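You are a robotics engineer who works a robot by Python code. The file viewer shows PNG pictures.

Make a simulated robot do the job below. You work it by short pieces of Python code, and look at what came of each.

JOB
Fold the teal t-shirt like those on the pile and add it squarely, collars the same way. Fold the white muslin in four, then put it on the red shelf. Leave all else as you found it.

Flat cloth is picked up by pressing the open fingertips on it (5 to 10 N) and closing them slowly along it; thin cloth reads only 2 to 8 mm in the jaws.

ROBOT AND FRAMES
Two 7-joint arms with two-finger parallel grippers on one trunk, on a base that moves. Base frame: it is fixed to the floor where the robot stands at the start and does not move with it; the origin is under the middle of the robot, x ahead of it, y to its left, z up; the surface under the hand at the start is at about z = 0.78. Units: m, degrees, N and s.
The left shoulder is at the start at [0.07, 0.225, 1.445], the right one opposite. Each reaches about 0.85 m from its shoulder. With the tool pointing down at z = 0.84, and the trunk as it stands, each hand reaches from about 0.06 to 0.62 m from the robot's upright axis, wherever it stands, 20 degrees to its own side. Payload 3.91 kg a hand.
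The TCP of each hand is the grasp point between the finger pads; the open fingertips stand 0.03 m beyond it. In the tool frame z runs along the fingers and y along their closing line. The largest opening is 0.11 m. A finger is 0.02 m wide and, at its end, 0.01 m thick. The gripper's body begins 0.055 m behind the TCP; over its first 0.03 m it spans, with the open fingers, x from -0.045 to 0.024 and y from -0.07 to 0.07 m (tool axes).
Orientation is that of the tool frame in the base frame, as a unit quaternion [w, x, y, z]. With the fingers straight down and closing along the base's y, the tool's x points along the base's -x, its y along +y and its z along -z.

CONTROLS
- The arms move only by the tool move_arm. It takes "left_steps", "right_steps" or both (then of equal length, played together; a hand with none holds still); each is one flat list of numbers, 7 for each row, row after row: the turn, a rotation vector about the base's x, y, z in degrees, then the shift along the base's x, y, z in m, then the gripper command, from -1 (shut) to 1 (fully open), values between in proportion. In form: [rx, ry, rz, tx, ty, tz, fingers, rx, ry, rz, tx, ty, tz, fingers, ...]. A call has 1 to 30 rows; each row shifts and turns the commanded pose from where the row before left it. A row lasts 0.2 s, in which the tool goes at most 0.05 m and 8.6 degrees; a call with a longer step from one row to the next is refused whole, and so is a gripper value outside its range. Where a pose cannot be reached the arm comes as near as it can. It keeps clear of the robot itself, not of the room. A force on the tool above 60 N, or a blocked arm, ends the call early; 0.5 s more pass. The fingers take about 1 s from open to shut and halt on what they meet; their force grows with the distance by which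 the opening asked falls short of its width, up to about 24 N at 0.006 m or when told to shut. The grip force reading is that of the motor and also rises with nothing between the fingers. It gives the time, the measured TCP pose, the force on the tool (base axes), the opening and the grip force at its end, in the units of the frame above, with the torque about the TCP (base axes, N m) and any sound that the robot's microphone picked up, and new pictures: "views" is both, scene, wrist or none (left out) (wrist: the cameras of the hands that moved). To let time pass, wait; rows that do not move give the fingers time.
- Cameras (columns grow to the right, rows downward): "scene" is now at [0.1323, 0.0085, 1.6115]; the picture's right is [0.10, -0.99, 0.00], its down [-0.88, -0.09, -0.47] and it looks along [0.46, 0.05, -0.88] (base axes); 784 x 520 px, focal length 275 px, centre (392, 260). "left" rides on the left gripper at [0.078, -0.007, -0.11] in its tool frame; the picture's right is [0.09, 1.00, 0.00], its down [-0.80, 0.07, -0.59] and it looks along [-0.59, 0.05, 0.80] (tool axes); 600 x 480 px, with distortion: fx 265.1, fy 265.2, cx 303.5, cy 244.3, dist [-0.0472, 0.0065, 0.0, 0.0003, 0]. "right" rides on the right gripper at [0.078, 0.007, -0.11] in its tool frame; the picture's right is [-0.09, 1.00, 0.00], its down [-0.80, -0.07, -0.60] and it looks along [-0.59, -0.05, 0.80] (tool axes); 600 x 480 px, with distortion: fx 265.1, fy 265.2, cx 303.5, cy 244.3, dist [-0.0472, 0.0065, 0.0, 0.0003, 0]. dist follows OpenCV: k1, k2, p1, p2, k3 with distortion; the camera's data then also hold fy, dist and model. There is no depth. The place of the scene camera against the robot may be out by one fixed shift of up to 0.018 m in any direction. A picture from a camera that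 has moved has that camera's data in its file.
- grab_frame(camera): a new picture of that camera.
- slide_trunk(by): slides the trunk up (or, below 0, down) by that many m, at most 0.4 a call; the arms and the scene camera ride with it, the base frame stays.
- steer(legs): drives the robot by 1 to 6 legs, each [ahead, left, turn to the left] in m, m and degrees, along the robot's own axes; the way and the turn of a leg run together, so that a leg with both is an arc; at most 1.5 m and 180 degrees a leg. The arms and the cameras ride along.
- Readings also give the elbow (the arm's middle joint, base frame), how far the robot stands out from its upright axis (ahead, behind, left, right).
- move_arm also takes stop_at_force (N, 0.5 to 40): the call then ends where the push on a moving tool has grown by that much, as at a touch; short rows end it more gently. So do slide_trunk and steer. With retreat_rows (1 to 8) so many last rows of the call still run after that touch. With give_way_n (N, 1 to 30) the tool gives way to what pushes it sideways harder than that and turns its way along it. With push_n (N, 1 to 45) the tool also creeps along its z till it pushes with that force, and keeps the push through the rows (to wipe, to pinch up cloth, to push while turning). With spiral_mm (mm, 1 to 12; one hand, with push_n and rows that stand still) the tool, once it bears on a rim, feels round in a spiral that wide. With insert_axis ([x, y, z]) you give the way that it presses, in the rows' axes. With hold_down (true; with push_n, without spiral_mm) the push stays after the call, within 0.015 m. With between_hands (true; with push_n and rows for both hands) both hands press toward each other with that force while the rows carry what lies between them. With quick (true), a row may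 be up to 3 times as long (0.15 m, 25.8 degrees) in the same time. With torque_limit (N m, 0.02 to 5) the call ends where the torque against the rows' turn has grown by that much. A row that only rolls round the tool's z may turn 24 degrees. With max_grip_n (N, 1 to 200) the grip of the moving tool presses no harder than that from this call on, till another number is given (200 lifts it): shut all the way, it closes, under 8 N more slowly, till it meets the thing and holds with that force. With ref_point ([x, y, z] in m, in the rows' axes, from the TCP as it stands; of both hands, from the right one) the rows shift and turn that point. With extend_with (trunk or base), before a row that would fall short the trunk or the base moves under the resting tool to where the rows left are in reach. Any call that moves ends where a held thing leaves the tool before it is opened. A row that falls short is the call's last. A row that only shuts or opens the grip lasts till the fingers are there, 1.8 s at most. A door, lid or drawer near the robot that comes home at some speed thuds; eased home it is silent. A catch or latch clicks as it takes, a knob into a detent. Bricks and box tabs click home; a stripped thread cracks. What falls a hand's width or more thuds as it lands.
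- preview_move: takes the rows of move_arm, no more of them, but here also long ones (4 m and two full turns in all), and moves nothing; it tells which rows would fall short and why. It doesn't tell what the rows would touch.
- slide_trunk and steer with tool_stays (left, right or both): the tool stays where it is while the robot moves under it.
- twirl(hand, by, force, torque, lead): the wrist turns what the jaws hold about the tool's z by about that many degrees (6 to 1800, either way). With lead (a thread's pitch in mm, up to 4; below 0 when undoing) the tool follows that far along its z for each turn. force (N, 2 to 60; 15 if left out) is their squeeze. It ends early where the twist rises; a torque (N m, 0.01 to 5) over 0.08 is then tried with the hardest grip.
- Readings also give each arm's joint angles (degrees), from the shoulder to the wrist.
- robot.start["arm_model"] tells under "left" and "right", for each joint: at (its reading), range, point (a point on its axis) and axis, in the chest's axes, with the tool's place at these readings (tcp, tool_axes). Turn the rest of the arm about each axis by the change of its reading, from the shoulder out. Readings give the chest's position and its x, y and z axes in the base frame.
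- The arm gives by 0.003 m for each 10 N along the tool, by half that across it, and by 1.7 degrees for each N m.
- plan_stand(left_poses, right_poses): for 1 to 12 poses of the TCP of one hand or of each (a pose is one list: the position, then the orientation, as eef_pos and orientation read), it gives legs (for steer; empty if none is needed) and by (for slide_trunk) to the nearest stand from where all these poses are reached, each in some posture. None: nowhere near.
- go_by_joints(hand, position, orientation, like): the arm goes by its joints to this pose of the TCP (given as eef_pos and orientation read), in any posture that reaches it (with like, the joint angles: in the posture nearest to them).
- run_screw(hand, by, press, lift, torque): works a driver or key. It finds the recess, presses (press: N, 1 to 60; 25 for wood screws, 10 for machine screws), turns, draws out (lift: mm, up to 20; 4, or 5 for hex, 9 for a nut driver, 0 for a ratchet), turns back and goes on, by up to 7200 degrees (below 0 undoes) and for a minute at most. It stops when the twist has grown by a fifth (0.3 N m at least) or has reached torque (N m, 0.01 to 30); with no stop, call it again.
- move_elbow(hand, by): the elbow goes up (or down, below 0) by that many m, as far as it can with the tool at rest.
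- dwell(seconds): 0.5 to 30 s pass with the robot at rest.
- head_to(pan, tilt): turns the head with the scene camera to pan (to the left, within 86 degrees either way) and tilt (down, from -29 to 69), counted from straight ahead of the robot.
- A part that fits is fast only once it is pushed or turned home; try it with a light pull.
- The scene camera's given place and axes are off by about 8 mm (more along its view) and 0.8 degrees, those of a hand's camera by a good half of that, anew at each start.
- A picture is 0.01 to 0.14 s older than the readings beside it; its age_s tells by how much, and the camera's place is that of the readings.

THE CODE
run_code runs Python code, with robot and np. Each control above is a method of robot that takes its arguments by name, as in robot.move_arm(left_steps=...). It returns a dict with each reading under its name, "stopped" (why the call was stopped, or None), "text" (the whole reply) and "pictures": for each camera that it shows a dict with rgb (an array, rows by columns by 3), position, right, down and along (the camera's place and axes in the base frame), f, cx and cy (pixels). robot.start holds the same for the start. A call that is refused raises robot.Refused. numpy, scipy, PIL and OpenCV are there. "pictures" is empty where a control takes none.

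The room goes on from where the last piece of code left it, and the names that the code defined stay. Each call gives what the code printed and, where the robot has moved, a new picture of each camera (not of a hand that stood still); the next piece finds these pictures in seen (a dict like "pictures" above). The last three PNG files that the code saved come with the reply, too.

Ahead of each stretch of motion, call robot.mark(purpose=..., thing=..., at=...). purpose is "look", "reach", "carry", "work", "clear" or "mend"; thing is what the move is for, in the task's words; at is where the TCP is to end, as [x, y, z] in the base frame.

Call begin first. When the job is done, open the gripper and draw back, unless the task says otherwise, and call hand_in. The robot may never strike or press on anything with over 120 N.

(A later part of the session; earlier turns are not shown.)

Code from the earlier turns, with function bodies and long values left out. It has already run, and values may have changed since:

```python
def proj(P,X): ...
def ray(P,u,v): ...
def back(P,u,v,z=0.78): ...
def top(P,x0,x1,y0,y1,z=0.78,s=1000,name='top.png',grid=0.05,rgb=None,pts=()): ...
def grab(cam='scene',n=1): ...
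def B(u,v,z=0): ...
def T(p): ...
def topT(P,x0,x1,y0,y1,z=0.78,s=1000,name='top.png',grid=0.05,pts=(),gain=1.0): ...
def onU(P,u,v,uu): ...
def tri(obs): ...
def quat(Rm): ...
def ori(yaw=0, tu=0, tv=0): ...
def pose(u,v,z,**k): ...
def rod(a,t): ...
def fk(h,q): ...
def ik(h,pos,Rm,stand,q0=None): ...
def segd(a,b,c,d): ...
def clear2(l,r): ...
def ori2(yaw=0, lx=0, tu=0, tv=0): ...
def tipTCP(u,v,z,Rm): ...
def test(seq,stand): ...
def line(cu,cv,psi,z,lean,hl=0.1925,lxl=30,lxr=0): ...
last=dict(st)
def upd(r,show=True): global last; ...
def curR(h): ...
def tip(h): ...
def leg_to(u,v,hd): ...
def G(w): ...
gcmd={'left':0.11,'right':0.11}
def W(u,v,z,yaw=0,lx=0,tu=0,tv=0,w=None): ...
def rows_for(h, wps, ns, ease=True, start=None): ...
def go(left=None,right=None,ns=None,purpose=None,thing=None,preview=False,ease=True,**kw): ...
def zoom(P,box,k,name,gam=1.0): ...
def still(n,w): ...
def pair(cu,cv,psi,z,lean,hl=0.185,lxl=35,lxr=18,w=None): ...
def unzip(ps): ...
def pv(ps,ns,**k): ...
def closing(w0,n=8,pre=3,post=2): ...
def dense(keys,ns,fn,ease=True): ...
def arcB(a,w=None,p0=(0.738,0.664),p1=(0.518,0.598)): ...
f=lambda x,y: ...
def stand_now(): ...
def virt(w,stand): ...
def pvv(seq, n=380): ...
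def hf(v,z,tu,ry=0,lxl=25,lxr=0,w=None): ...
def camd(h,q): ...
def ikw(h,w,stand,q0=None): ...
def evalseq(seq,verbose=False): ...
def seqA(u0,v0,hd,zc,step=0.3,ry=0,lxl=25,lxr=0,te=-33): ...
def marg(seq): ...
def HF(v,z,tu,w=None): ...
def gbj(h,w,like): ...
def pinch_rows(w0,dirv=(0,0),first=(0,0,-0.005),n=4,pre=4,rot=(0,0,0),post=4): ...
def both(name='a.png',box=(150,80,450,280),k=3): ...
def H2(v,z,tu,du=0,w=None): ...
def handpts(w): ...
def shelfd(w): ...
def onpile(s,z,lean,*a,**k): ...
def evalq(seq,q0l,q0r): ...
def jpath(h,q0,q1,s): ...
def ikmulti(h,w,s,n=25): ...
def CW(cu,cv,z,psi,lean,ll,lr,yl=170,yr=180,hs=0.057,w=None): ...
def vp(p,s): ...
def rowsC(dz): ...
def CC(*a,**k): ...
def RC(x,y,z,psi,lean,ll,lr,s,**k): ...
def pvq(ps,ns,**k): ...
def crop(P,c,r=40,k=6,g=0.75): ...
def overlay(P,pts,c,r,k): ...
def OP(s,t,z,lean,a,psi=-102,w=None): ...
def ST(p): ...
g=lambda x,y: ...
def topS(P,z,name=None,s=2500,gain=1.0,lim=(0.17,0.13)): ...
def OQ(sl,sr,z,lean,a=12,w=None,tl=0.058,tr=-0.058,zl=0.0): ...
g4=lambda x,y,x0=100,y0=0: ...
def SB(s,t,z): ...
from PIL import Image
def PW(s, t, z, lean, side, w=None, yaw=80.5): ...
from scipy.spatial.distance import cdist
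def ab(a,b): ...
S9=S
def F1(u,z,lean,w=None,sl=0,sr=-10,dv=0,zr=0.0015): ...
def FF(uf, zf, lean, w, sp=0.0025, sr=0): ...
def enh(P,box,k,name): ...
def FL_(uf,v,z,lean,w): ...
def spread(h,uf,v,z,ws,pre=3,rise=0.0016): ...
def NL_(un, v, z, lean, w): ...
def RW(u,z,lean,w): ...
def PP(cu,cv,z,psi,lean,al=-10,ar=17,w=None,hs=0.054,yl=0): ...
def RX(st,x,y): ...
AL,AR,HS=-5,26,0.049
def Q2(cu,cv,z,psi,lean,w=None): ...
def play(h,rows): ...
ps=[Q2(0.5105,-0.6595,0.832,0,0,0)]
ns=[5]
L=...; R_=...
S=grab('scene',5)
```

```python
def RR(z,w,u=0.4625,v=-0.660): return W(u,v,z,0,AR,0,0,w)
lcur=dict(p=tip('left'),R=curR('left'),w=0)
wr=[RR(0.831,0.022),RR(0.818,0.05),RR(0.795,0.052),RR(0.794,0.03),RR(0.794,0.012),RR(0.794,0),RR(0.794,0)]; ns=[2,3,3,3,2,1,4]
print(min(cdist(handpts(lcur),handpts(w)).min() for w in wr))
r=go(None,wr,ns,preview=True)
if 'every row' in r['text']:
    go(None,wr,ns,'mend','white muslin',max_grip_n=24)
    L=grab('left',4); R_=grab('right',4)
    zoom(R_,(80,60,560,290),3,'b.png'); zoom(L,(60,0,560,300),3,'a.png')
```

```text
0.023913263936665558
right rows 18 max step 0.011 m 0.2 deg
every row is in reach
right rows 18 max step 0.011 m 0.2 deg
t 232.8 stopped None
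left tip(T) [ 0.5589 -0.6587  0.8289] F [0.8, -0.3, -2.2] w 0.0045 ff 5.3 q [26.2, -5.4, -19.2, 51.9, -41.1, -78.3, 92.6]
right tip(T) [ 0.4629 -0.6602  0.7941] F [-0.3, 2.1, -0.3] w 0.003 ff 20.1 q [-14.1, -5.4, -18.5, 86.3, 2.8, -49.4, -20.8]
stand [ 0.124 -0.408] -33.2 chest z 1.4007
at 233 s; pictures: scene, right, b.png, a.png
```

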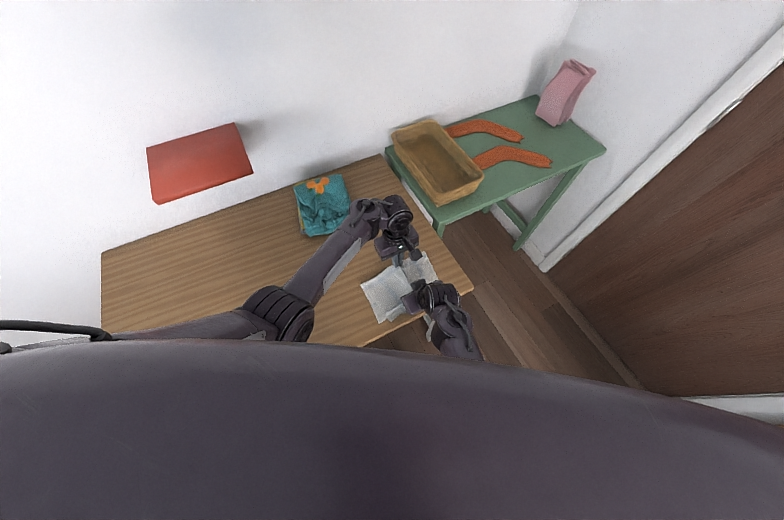

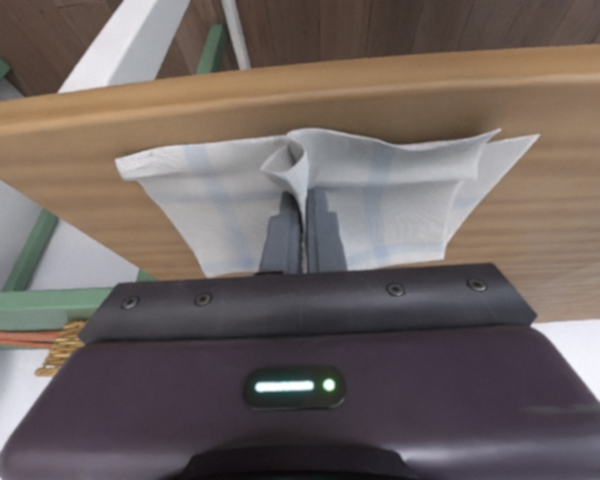

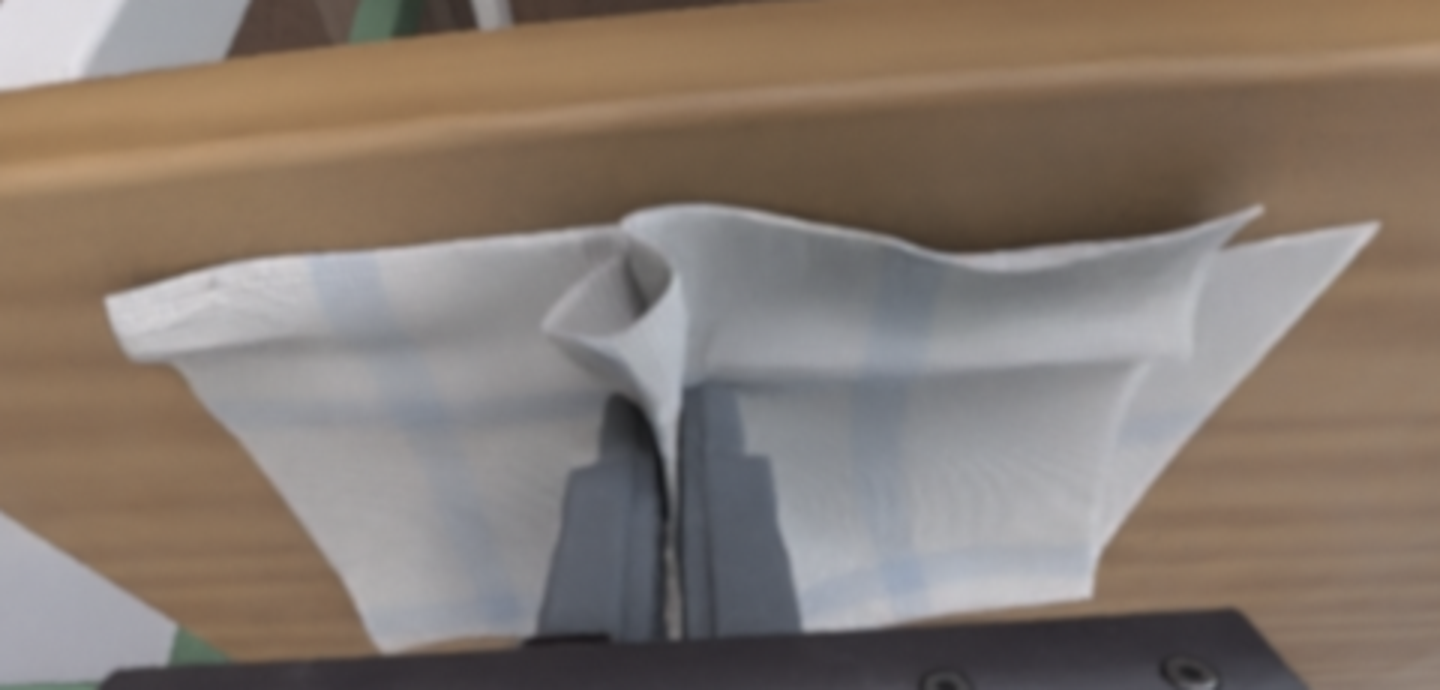

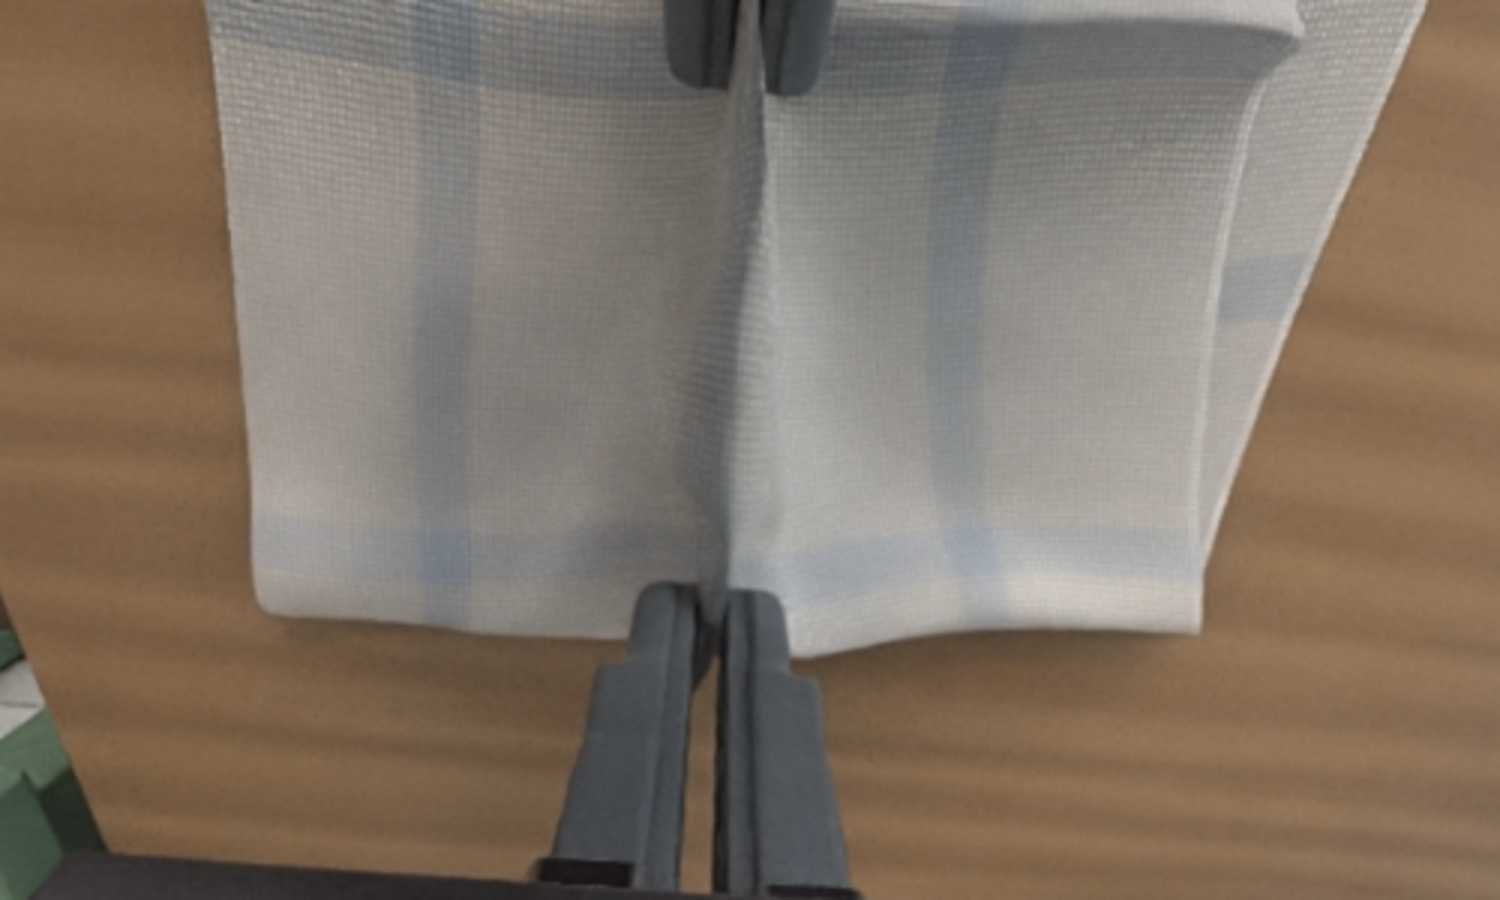

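```python
for n,x,y in [('lowL',1380,222),('topL',1262,207),('topR',105,300),('stepR',178,368),('foldL',1090,597),('foldR',385,652)]:
    print(n,T(back(R_,80+x/3,60+y/3,0.783)).round(3))
Image.fromarray(np.hstack([topT(P,0.38,0.62,-0.84,-0.48,z=0.783,s=2400,name=None,gain=1.1) for P in (L,R_)])).save('t.png')
R_=grab('right',8); zoom(R_,(230,110,370,240),8,'b.png',0.8); S=grab('scene',5); zoom(S,(345,235,455,340),9,'c.png')
```

```text
lowL [ 0.429 -0.537  0.783]
topL [ 0.424 -0.56   0.783]
topR [ 0.422 -0.754  0.783]
stepR [ 0.44  -0.753  0.783]
foldL [ 0.583 -0.527  0.783]
foldR [ 0.593 -0.773  0.783]
at 233 s; pictures: t.png, b.png, c.png
```

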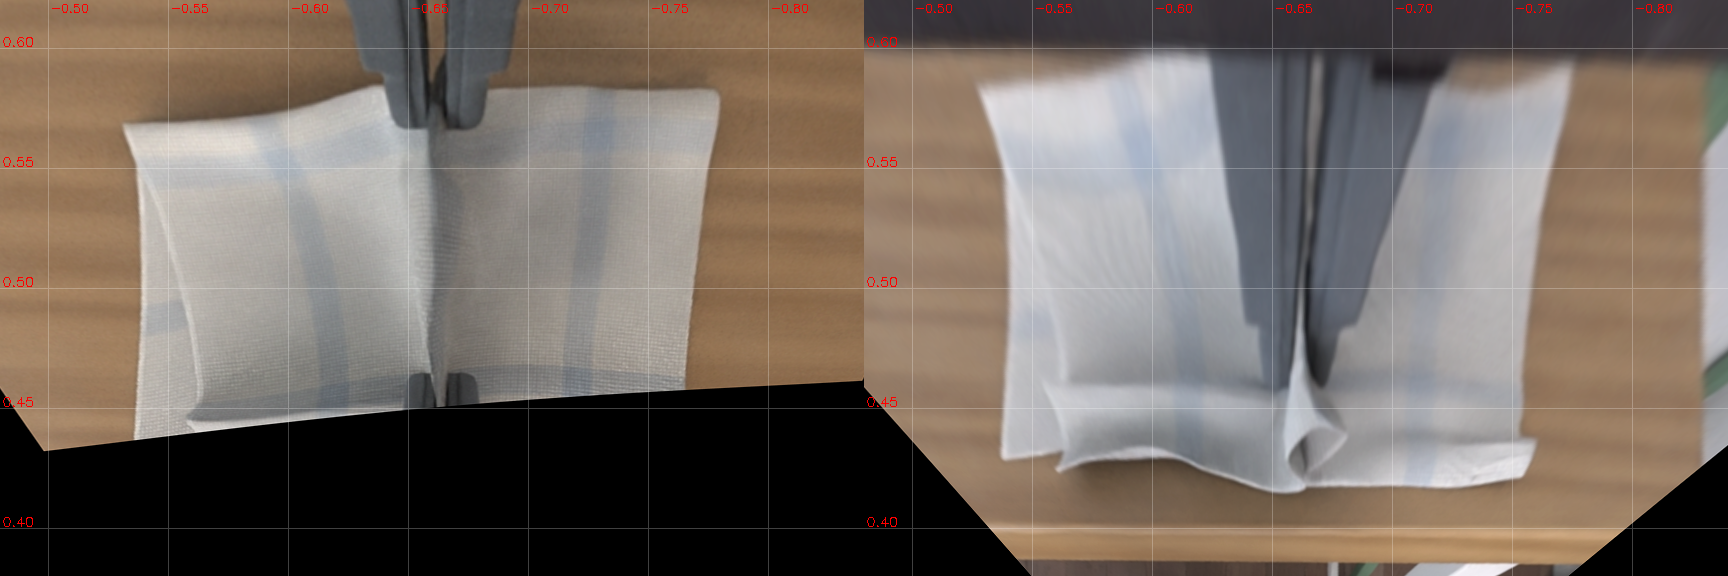

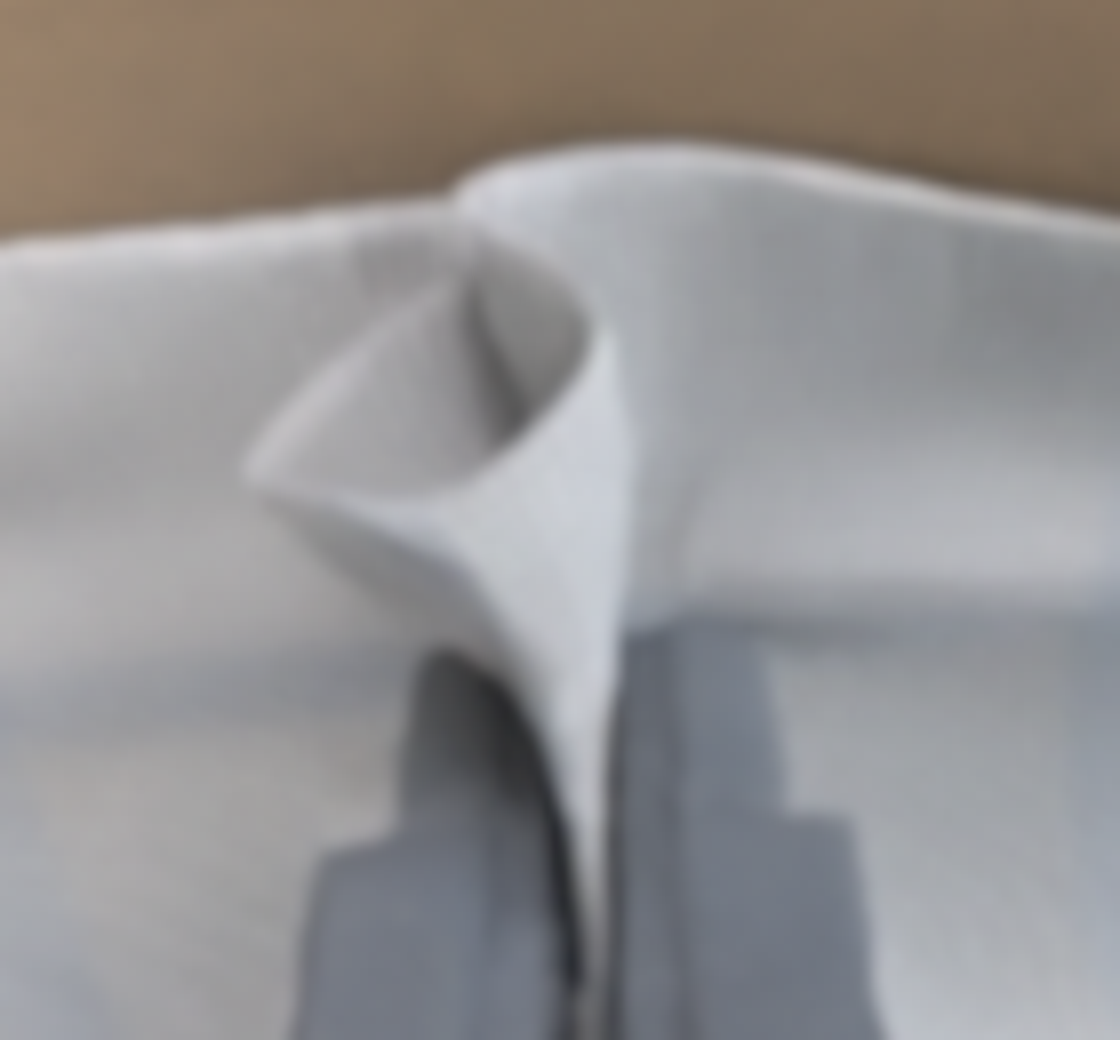

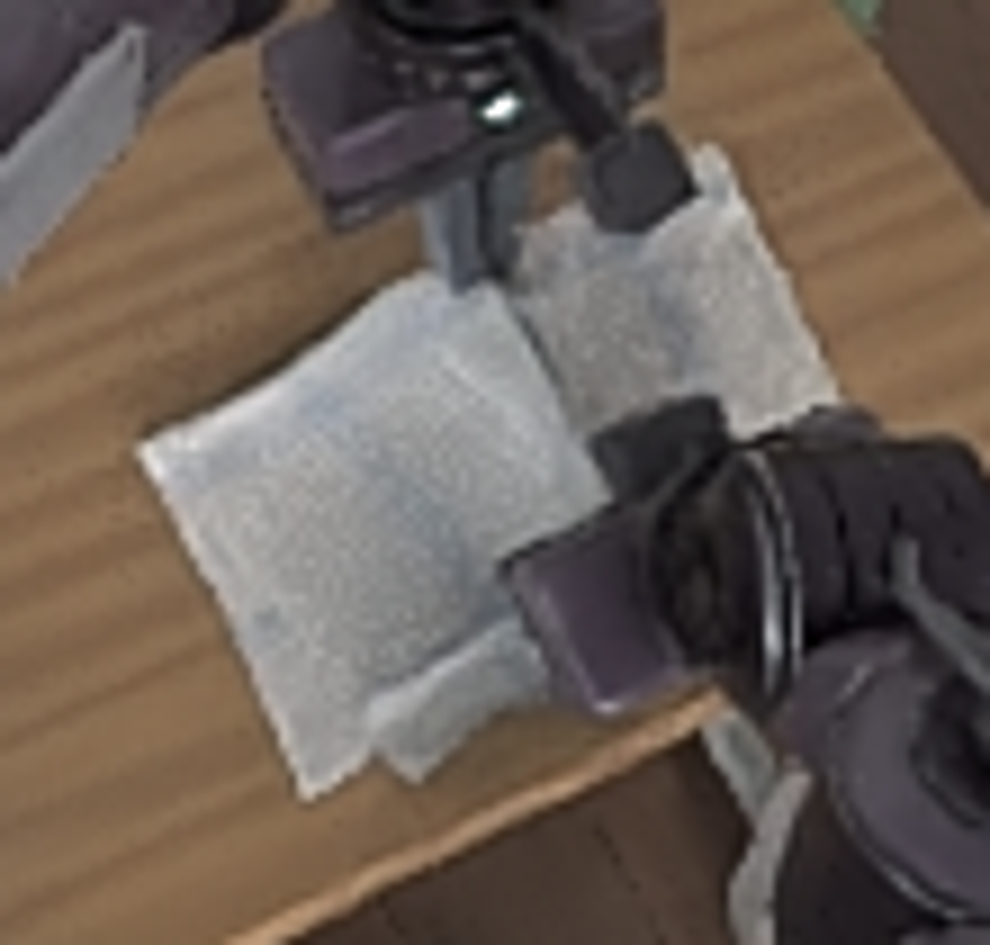

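```python
def Q3(cu,cv,z,psi,lean,d=0.031,w=None):
    l,r_=PP(cu,cv,z-0.0044,psi,lean,AL,AR,w,0.0485)
    n=np.array([np.sin(np.radians(psi))*np.sin(np.radians(lean)),-np.cos(np.radians(psi))*np.sin(np.radians(lean)),-np.cos(np.radians(lean))])
    l['p']=l['p']+[0,0,0.0035]-d*n; return l,r_
st=stand_now(); PS=90+st[2]
print([x['p'].round(3) for x in Q3(0.511,-0.6595,0.794,0,0,0.035)],tip('left'),tip('right'))
k1=[(0.511,-0.6595,0.794,0,0,0.035),(0.511,-0.6595,0.86,0,0,0.031),(0.525,-0.665,0.915,6,3,0.031),(*RX(st,0.58,0.03),0.925,33,12,0.031),(*RX(st,0.675,0.045),0.92,PS,20,0.031)]
ps1=dense(k1,[5,4,6,6],Q3)
k2=[k1[-1],(*RX(st,0.625,0.045),0.89,PS,22,0.031),(*RX(st,0.555,0.045),0.845,PS,31,0.031),(*RX(st,0.485,0.045),0.797,PS,40,0.031)]
ps2=dense(k2,[4,5,6],Q3)
evalq([(*Q3(*k),st) for k in k1+k2[1:]],last['left_joint angles'],last['right_joint angles'])
print('min z',[round(handpts(w)[:,2].min(),3) for w in ps2[-1]],'gap',round(min(cdist(handpts(a),handpts(b)).min() for a,b in ps1+ps2),3))
pv(ps1,[1]*len(ps1),ease=False); pv(ps1[1::2]+ps2,[1]*len(ps1[1::2]+ps2),ease=False)
```

```text
[array([ 0.56 , -0.66 ,  0.829]), array([ 0.462, -0.66 ,  0.794])] [ 0.55886506 -0.65872296  0.82891481] [ 0.46285271 -0.6601738   0.79412463]
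l e0.000 [ 21 -11 -17  55  -4 -82  57] cam0.118 r e0.000 [ -7   8 -31  85  -6 -49   5] cam0.132 clr 0.194 shelf 0.287
l e0.000 [ 19 -11 -17  68  -1 -93  54] cam0.106 r e0.000 [-10   8 -28  98  -8 -60   4] cam0.120 clr 0.181 shelf 0.282
l e0.000 [ 18 -11 -15  78   1 -99  56] cam0.101 r e0.000 [-10   3 -23 105  -8 -69  -9] cam0.109 clr 0.180 shelf 0.273
l e0.000 [ 24 -11  -5  73  -2 -88  76] cam0.129 r e0.000 [  9 -13  -6  82 -14 -69 -49] cam0.125 clr 0.214 shelf 0.245
l e0.000 [ 31  -5 -10  61  -6 -72 107] cam0.163 r e0.000 [ 38 -15  12  41 -16 -59 -83] cam0.155 clr 0.219 shelf 0.240
l e0.000 [ 19  -2 -14  73  -7 -70 110] cam0.166 r e0.000 [ 25 -15   6  56 -21 -58 -78] cam0.153 clr 0.219 shelf 0.244
l e0.000 [  4  11 -28  87  -2 -56 122] cam0.178 r e0.000 [ 11   4 -22  69 -26 -36 -51] cam0.155 clr 0.219 shelf 0.255
l e0.000 [ -8  16 -37  89  17 -37 115] cam0.179 r e0.000 [ -1  10 -33  73  -9 -20 -56] cam0.167 clr 0.219 shelf 0.294
min z [np.float64(0.821), np.float64(0.797)] gap 0.029
every row is in reach
every row is in reach
at 233 s; pictures: scene
```

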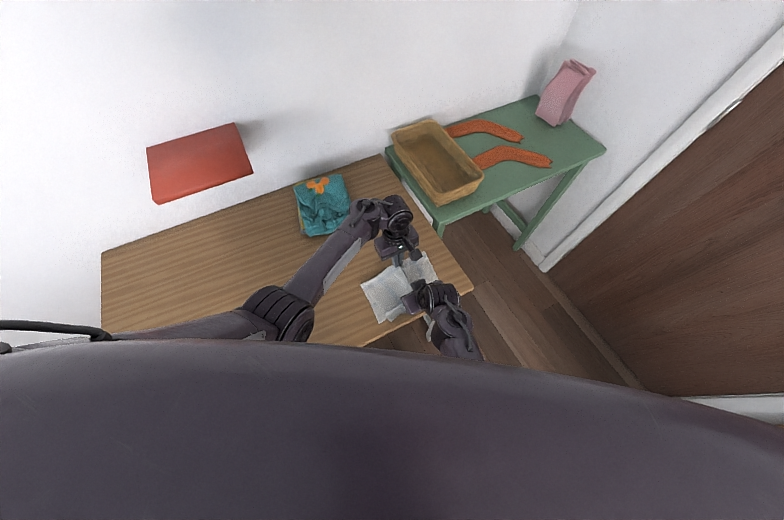

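```python
l,r_=unzip(ps1)
for w in l+r_: w['w']=0
go(l,r_,[1]*len(ps1),'work','white muslin',ease=False)
L=grab('left',4); R_=grab('right',4); S=grab('scene',4)
zoom(S,(340,190,480,310),7,'c.png'); both('a.png',(150,0,480,290),3)
```

```text
left rows 21 max step 0.019 m 6.1 deg
right rows 21 max step 0.027 m 6.1 deg
t 238.5 stopped None
left tip(T) [ 0.7312 -0.6928  0.9488] F [0.2, -2.3, 0.7] w 0.0045 ff 6.0 q [42.3, 9.3, -30.8, 56.5, -49.9, -59.2, 162.7]
right tip(T) [ 0.6877 -0.78    0.9193] F [-0.2, 0.5, -1.2] w 0.003 ff 19.9 q [38.9, -7.0, -3.4, 41.4, -34.7, -52.7, -54.8]
stand [ 0.124 -0.408] -33.2 chest z 1.4006
at 239 s; pictures: scene, right, left, c.png, a.png
```

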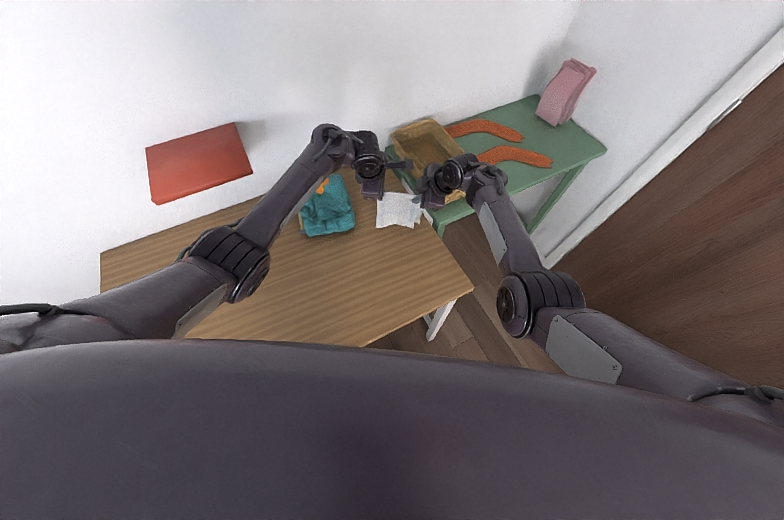

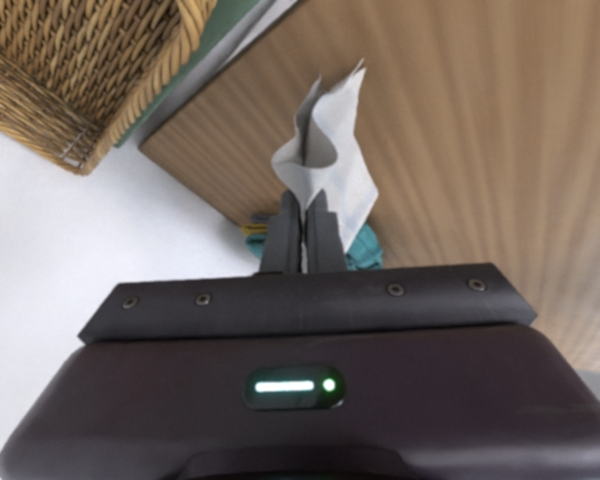

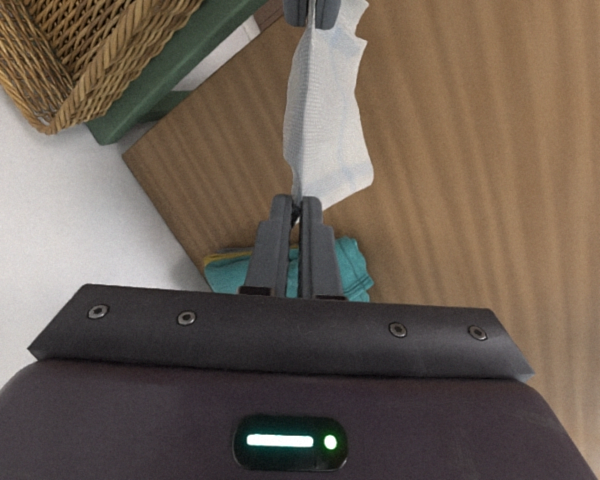

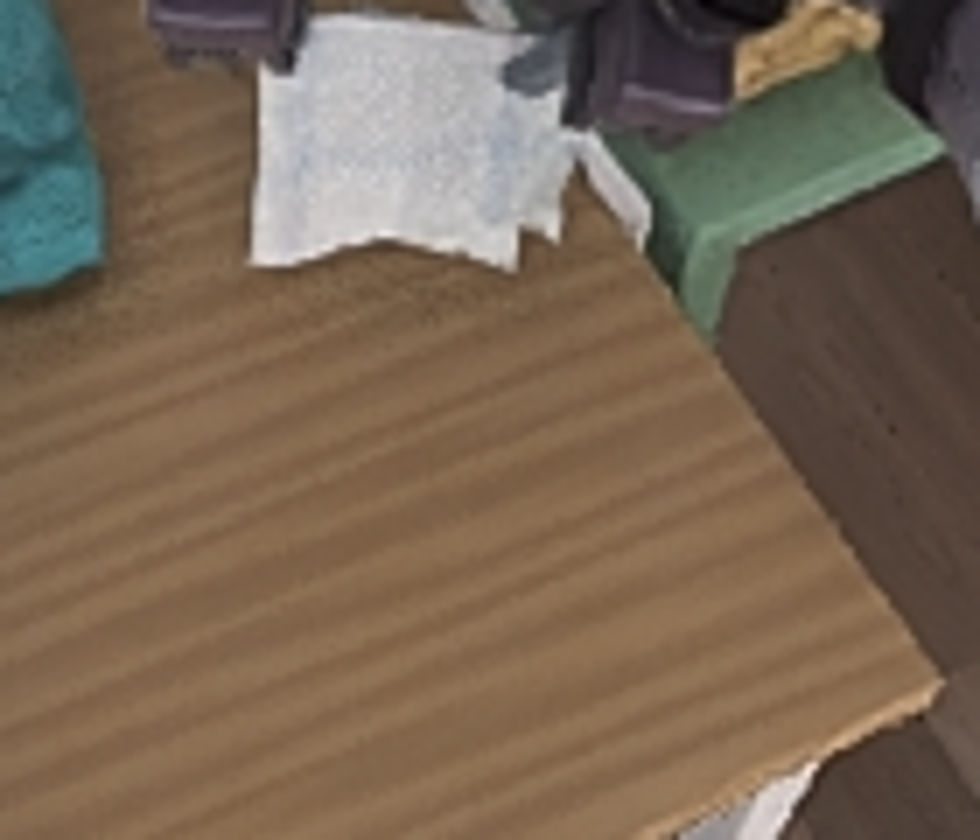

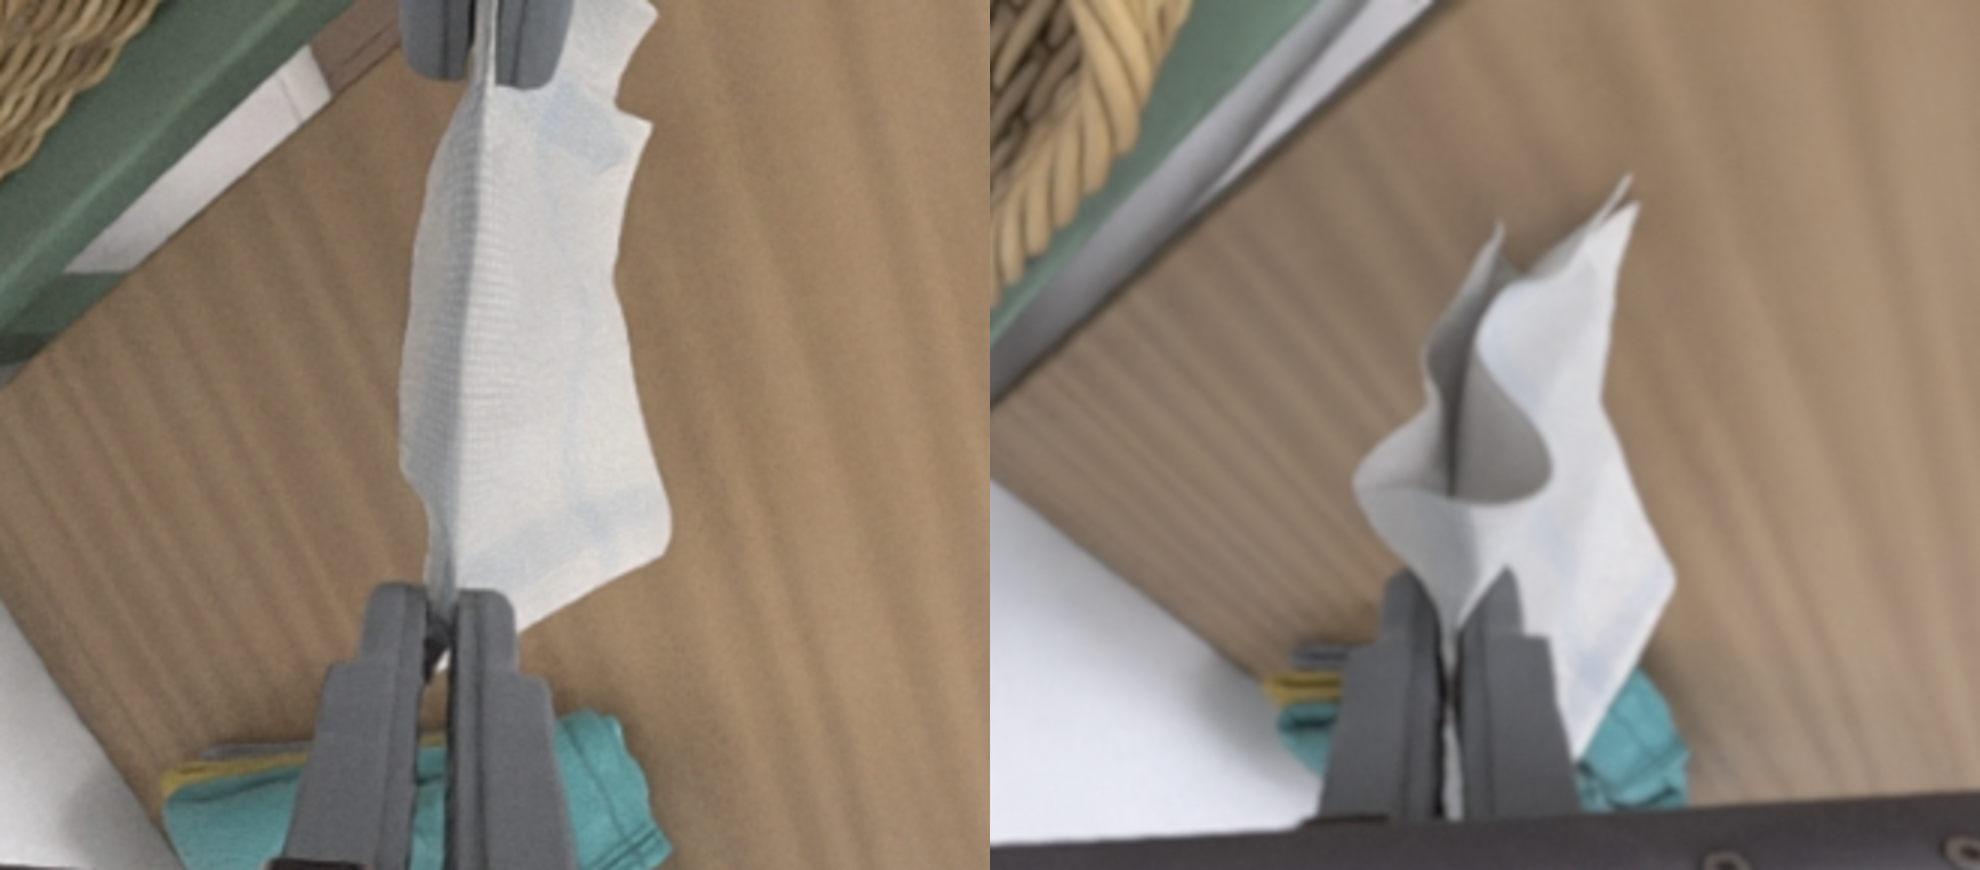

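```python
def RF(p):
    c,s=np.cos(np.radians(st[2])),np.sin(np.radians(st[2])); d=p[:2]-np.array(st[:2]); return np.round([c*d[0]+s*d[1],-s*d[0]+c*d[1],p[2]],3)
print('tips',RF(tip('left')),RF(tip('right')))
for n,a,b,c in [('left bottom',(372.7,181.7),(378.3,192.7),(376,228)),('inner corner',(367.7,40.7),(366.7,67.7),(413.7,228.9)),('outer corner',(369,4),(363.5,58),(419.7,224.5))]:
    print(n,RF(T(tri([(L,*a),(R_,*b)]))),RF(T(tri([(L,*a),(R_,*b),(S,*c)]))))
pv(ps2,[1]*len(ps2),ease=False)
```

```text
tips [0.664 0.094 0.949] [ 0.675 -0.003  0.919]
left bottom [0.634 0.111 0.804] [0.636 0.11  0.81 ]
inner corner [ 0.667 -0.013  0.785] [ 0.667 -0.012  0.787]
outer corner [ 0.666 -0.034  0.812] [ 0.667 -0.032  0.814]
every row is in reach
at 239 s; pictures: scene
```

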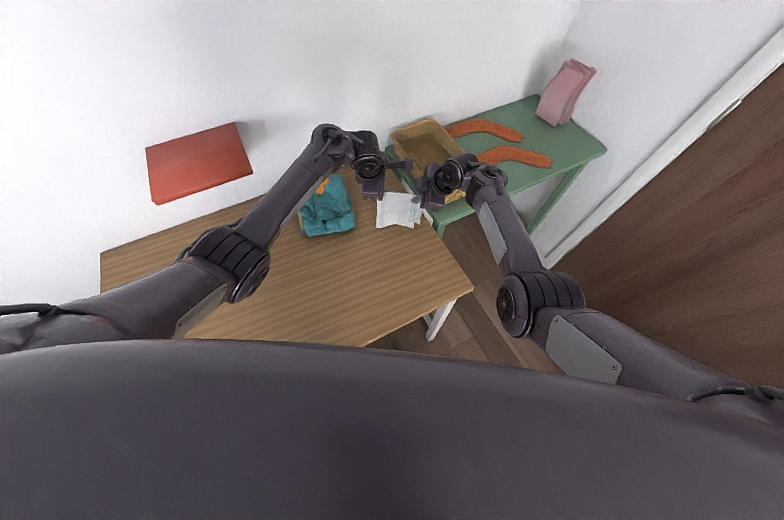

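```python
k2=[k1[-1],(*RX(st,0.648,0.045),0.896,PS,20,0.031),(*RX(st,0.595,0.045),0.886,PS,22,0.031),(*RX(st,0.540,0.045),0.852,PS,30,0.031),(*RX(st,0.475,0.045),0.797,PS,40,0.031)]
ps2=dense(k2,[3,4,4,6],Q3)
if pv(ps2,[1]*len(ps2),ease=False):
    l,r_=unzip(ps2)
    for w in l+r_: w['w']=0
    go(l,r_,[1]*len(ps2),'work','white muslin',ease=False)
    L=grab('left',4); R_=grab('right',4); S=grab('scene',4)
    zoom(S,(345,215,475,330),8,'c.png'); both('a.png',(100,0,430,290),3)
```

```text
every row is in reach
left rows 17 max step 0.022 m 2.7 deg
right rows 17 max step 0.020 m 2.7 deg
t 243.2 stopped None
left tip(T) [ 0.5555 -0.5789  0.8215] F [2.2, -0.7, 2.0] w 0.0045 ff 6.1 q [7.0, 31.6, -63.3, 91.0, 20.2, -42.5, 140.7]
right tip(T) [ 0.5187 -0.6706  0.7971] F [0.5, 1.1, -1.3] w 0.003 ff 20.0 q [-6.7, 5.3, -24.6, 76.6, -10.4, -21.7, -65.7]
stand [ 0.124 -0.408] -33.2 chest z 1.4008
at 243 s; pictures: scene, right, left, c.png, a.png
```

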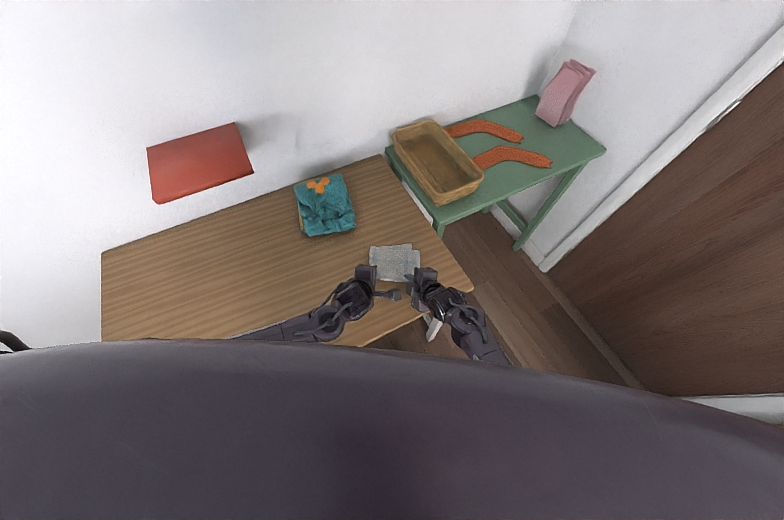

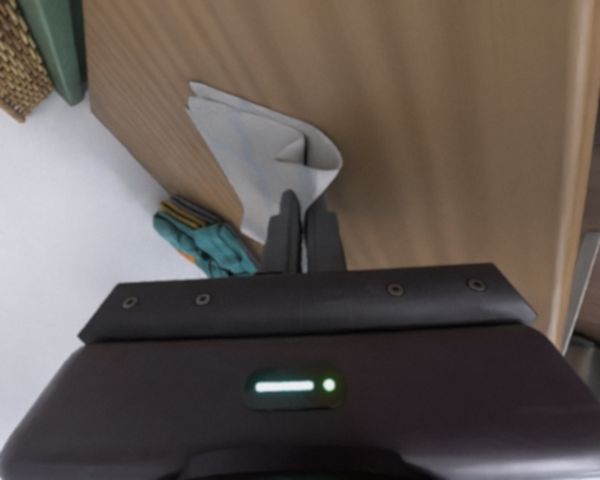

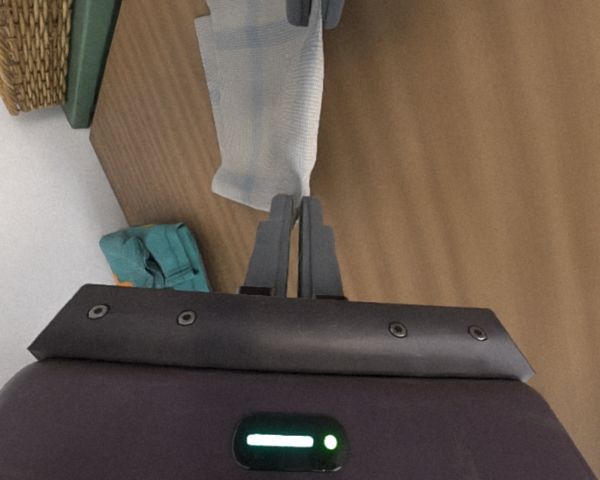

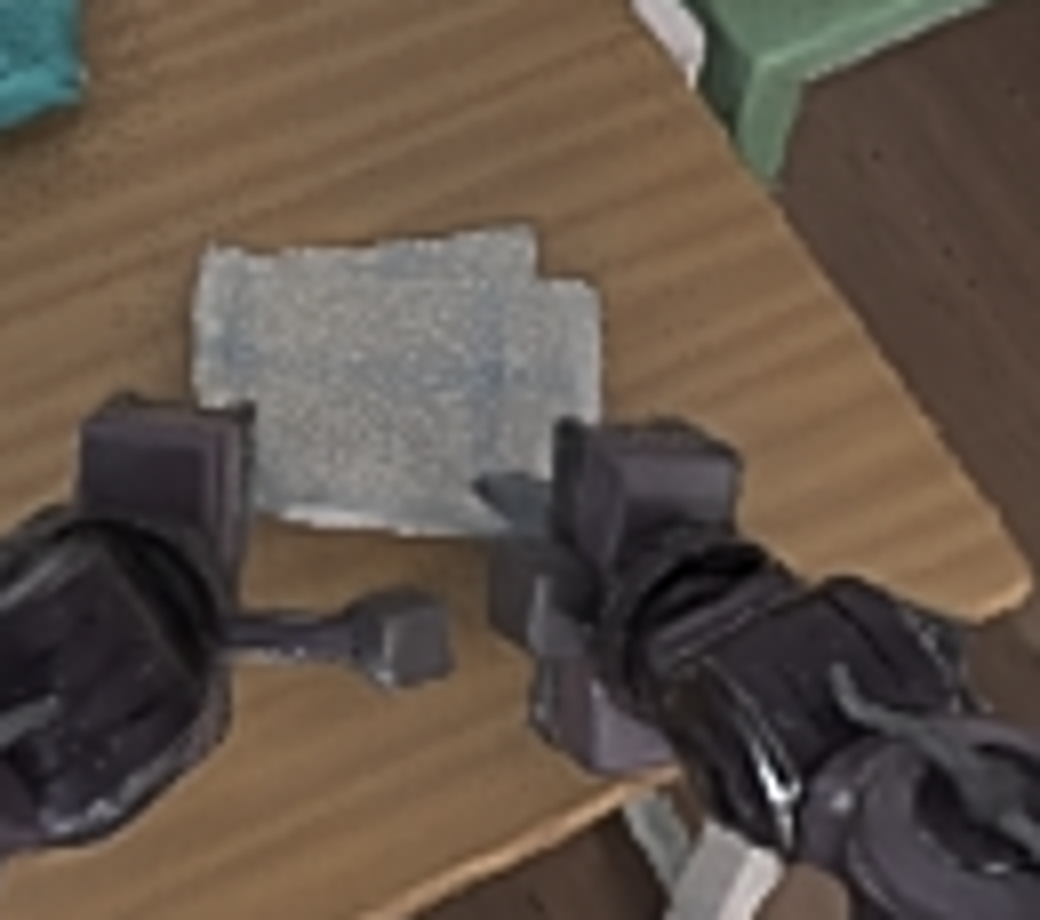

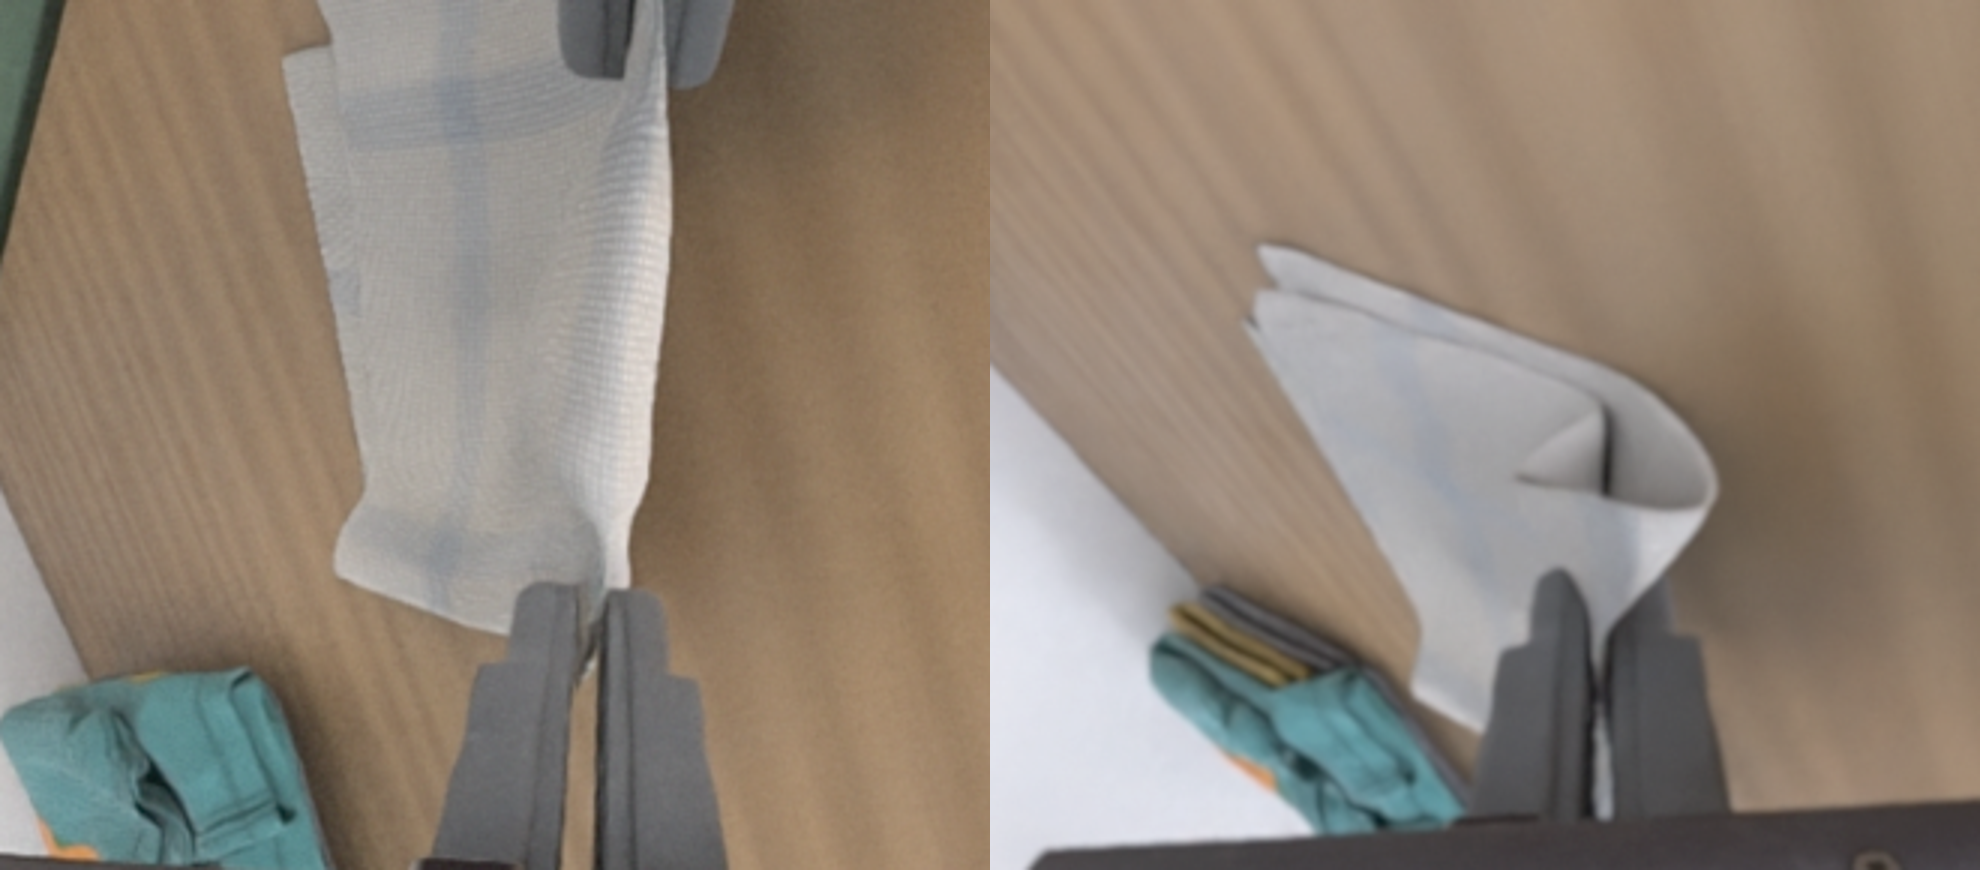

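```python
def topR(P,x0,x1,y0,y1,z,s,gain=1.1):
    c,s_=np.cos(np.radians(st[2])),np.sin(np.radians(st[2])); M=np.array([[c,s_,0],[-s_,c,0],[0,0,1]]); Q=dict(P)
    for k in ['right','down','along']: Q[k]=M@T(P[k])
    Q['position']=M@(T(P['position'])-[st[0],st[1],0]); Q['rgb']=np.clip(P['rgb']*gain,0,255).astype(np.uint8)
    return top(Q,x0,x1,y0,y1,z,s,None)
Image.fromarray(np.hstack([topR(P,0.40,0.66,-0.08,0.16,0.786,2600) for P in (L,R_,S)])).save('t.png')
print(RF(tip('left')),RF(tip('right')))
zoom(S,(135,110,270,215),7,'c.png'); zoom(S9,(225,45,360,150),7,'d.png')
S11=S
```

```text
[0.455 0.093 0.821] [ 0.474 -0.004  0.797]
at 243 s; pictures: t.png, c.png, d.png
```

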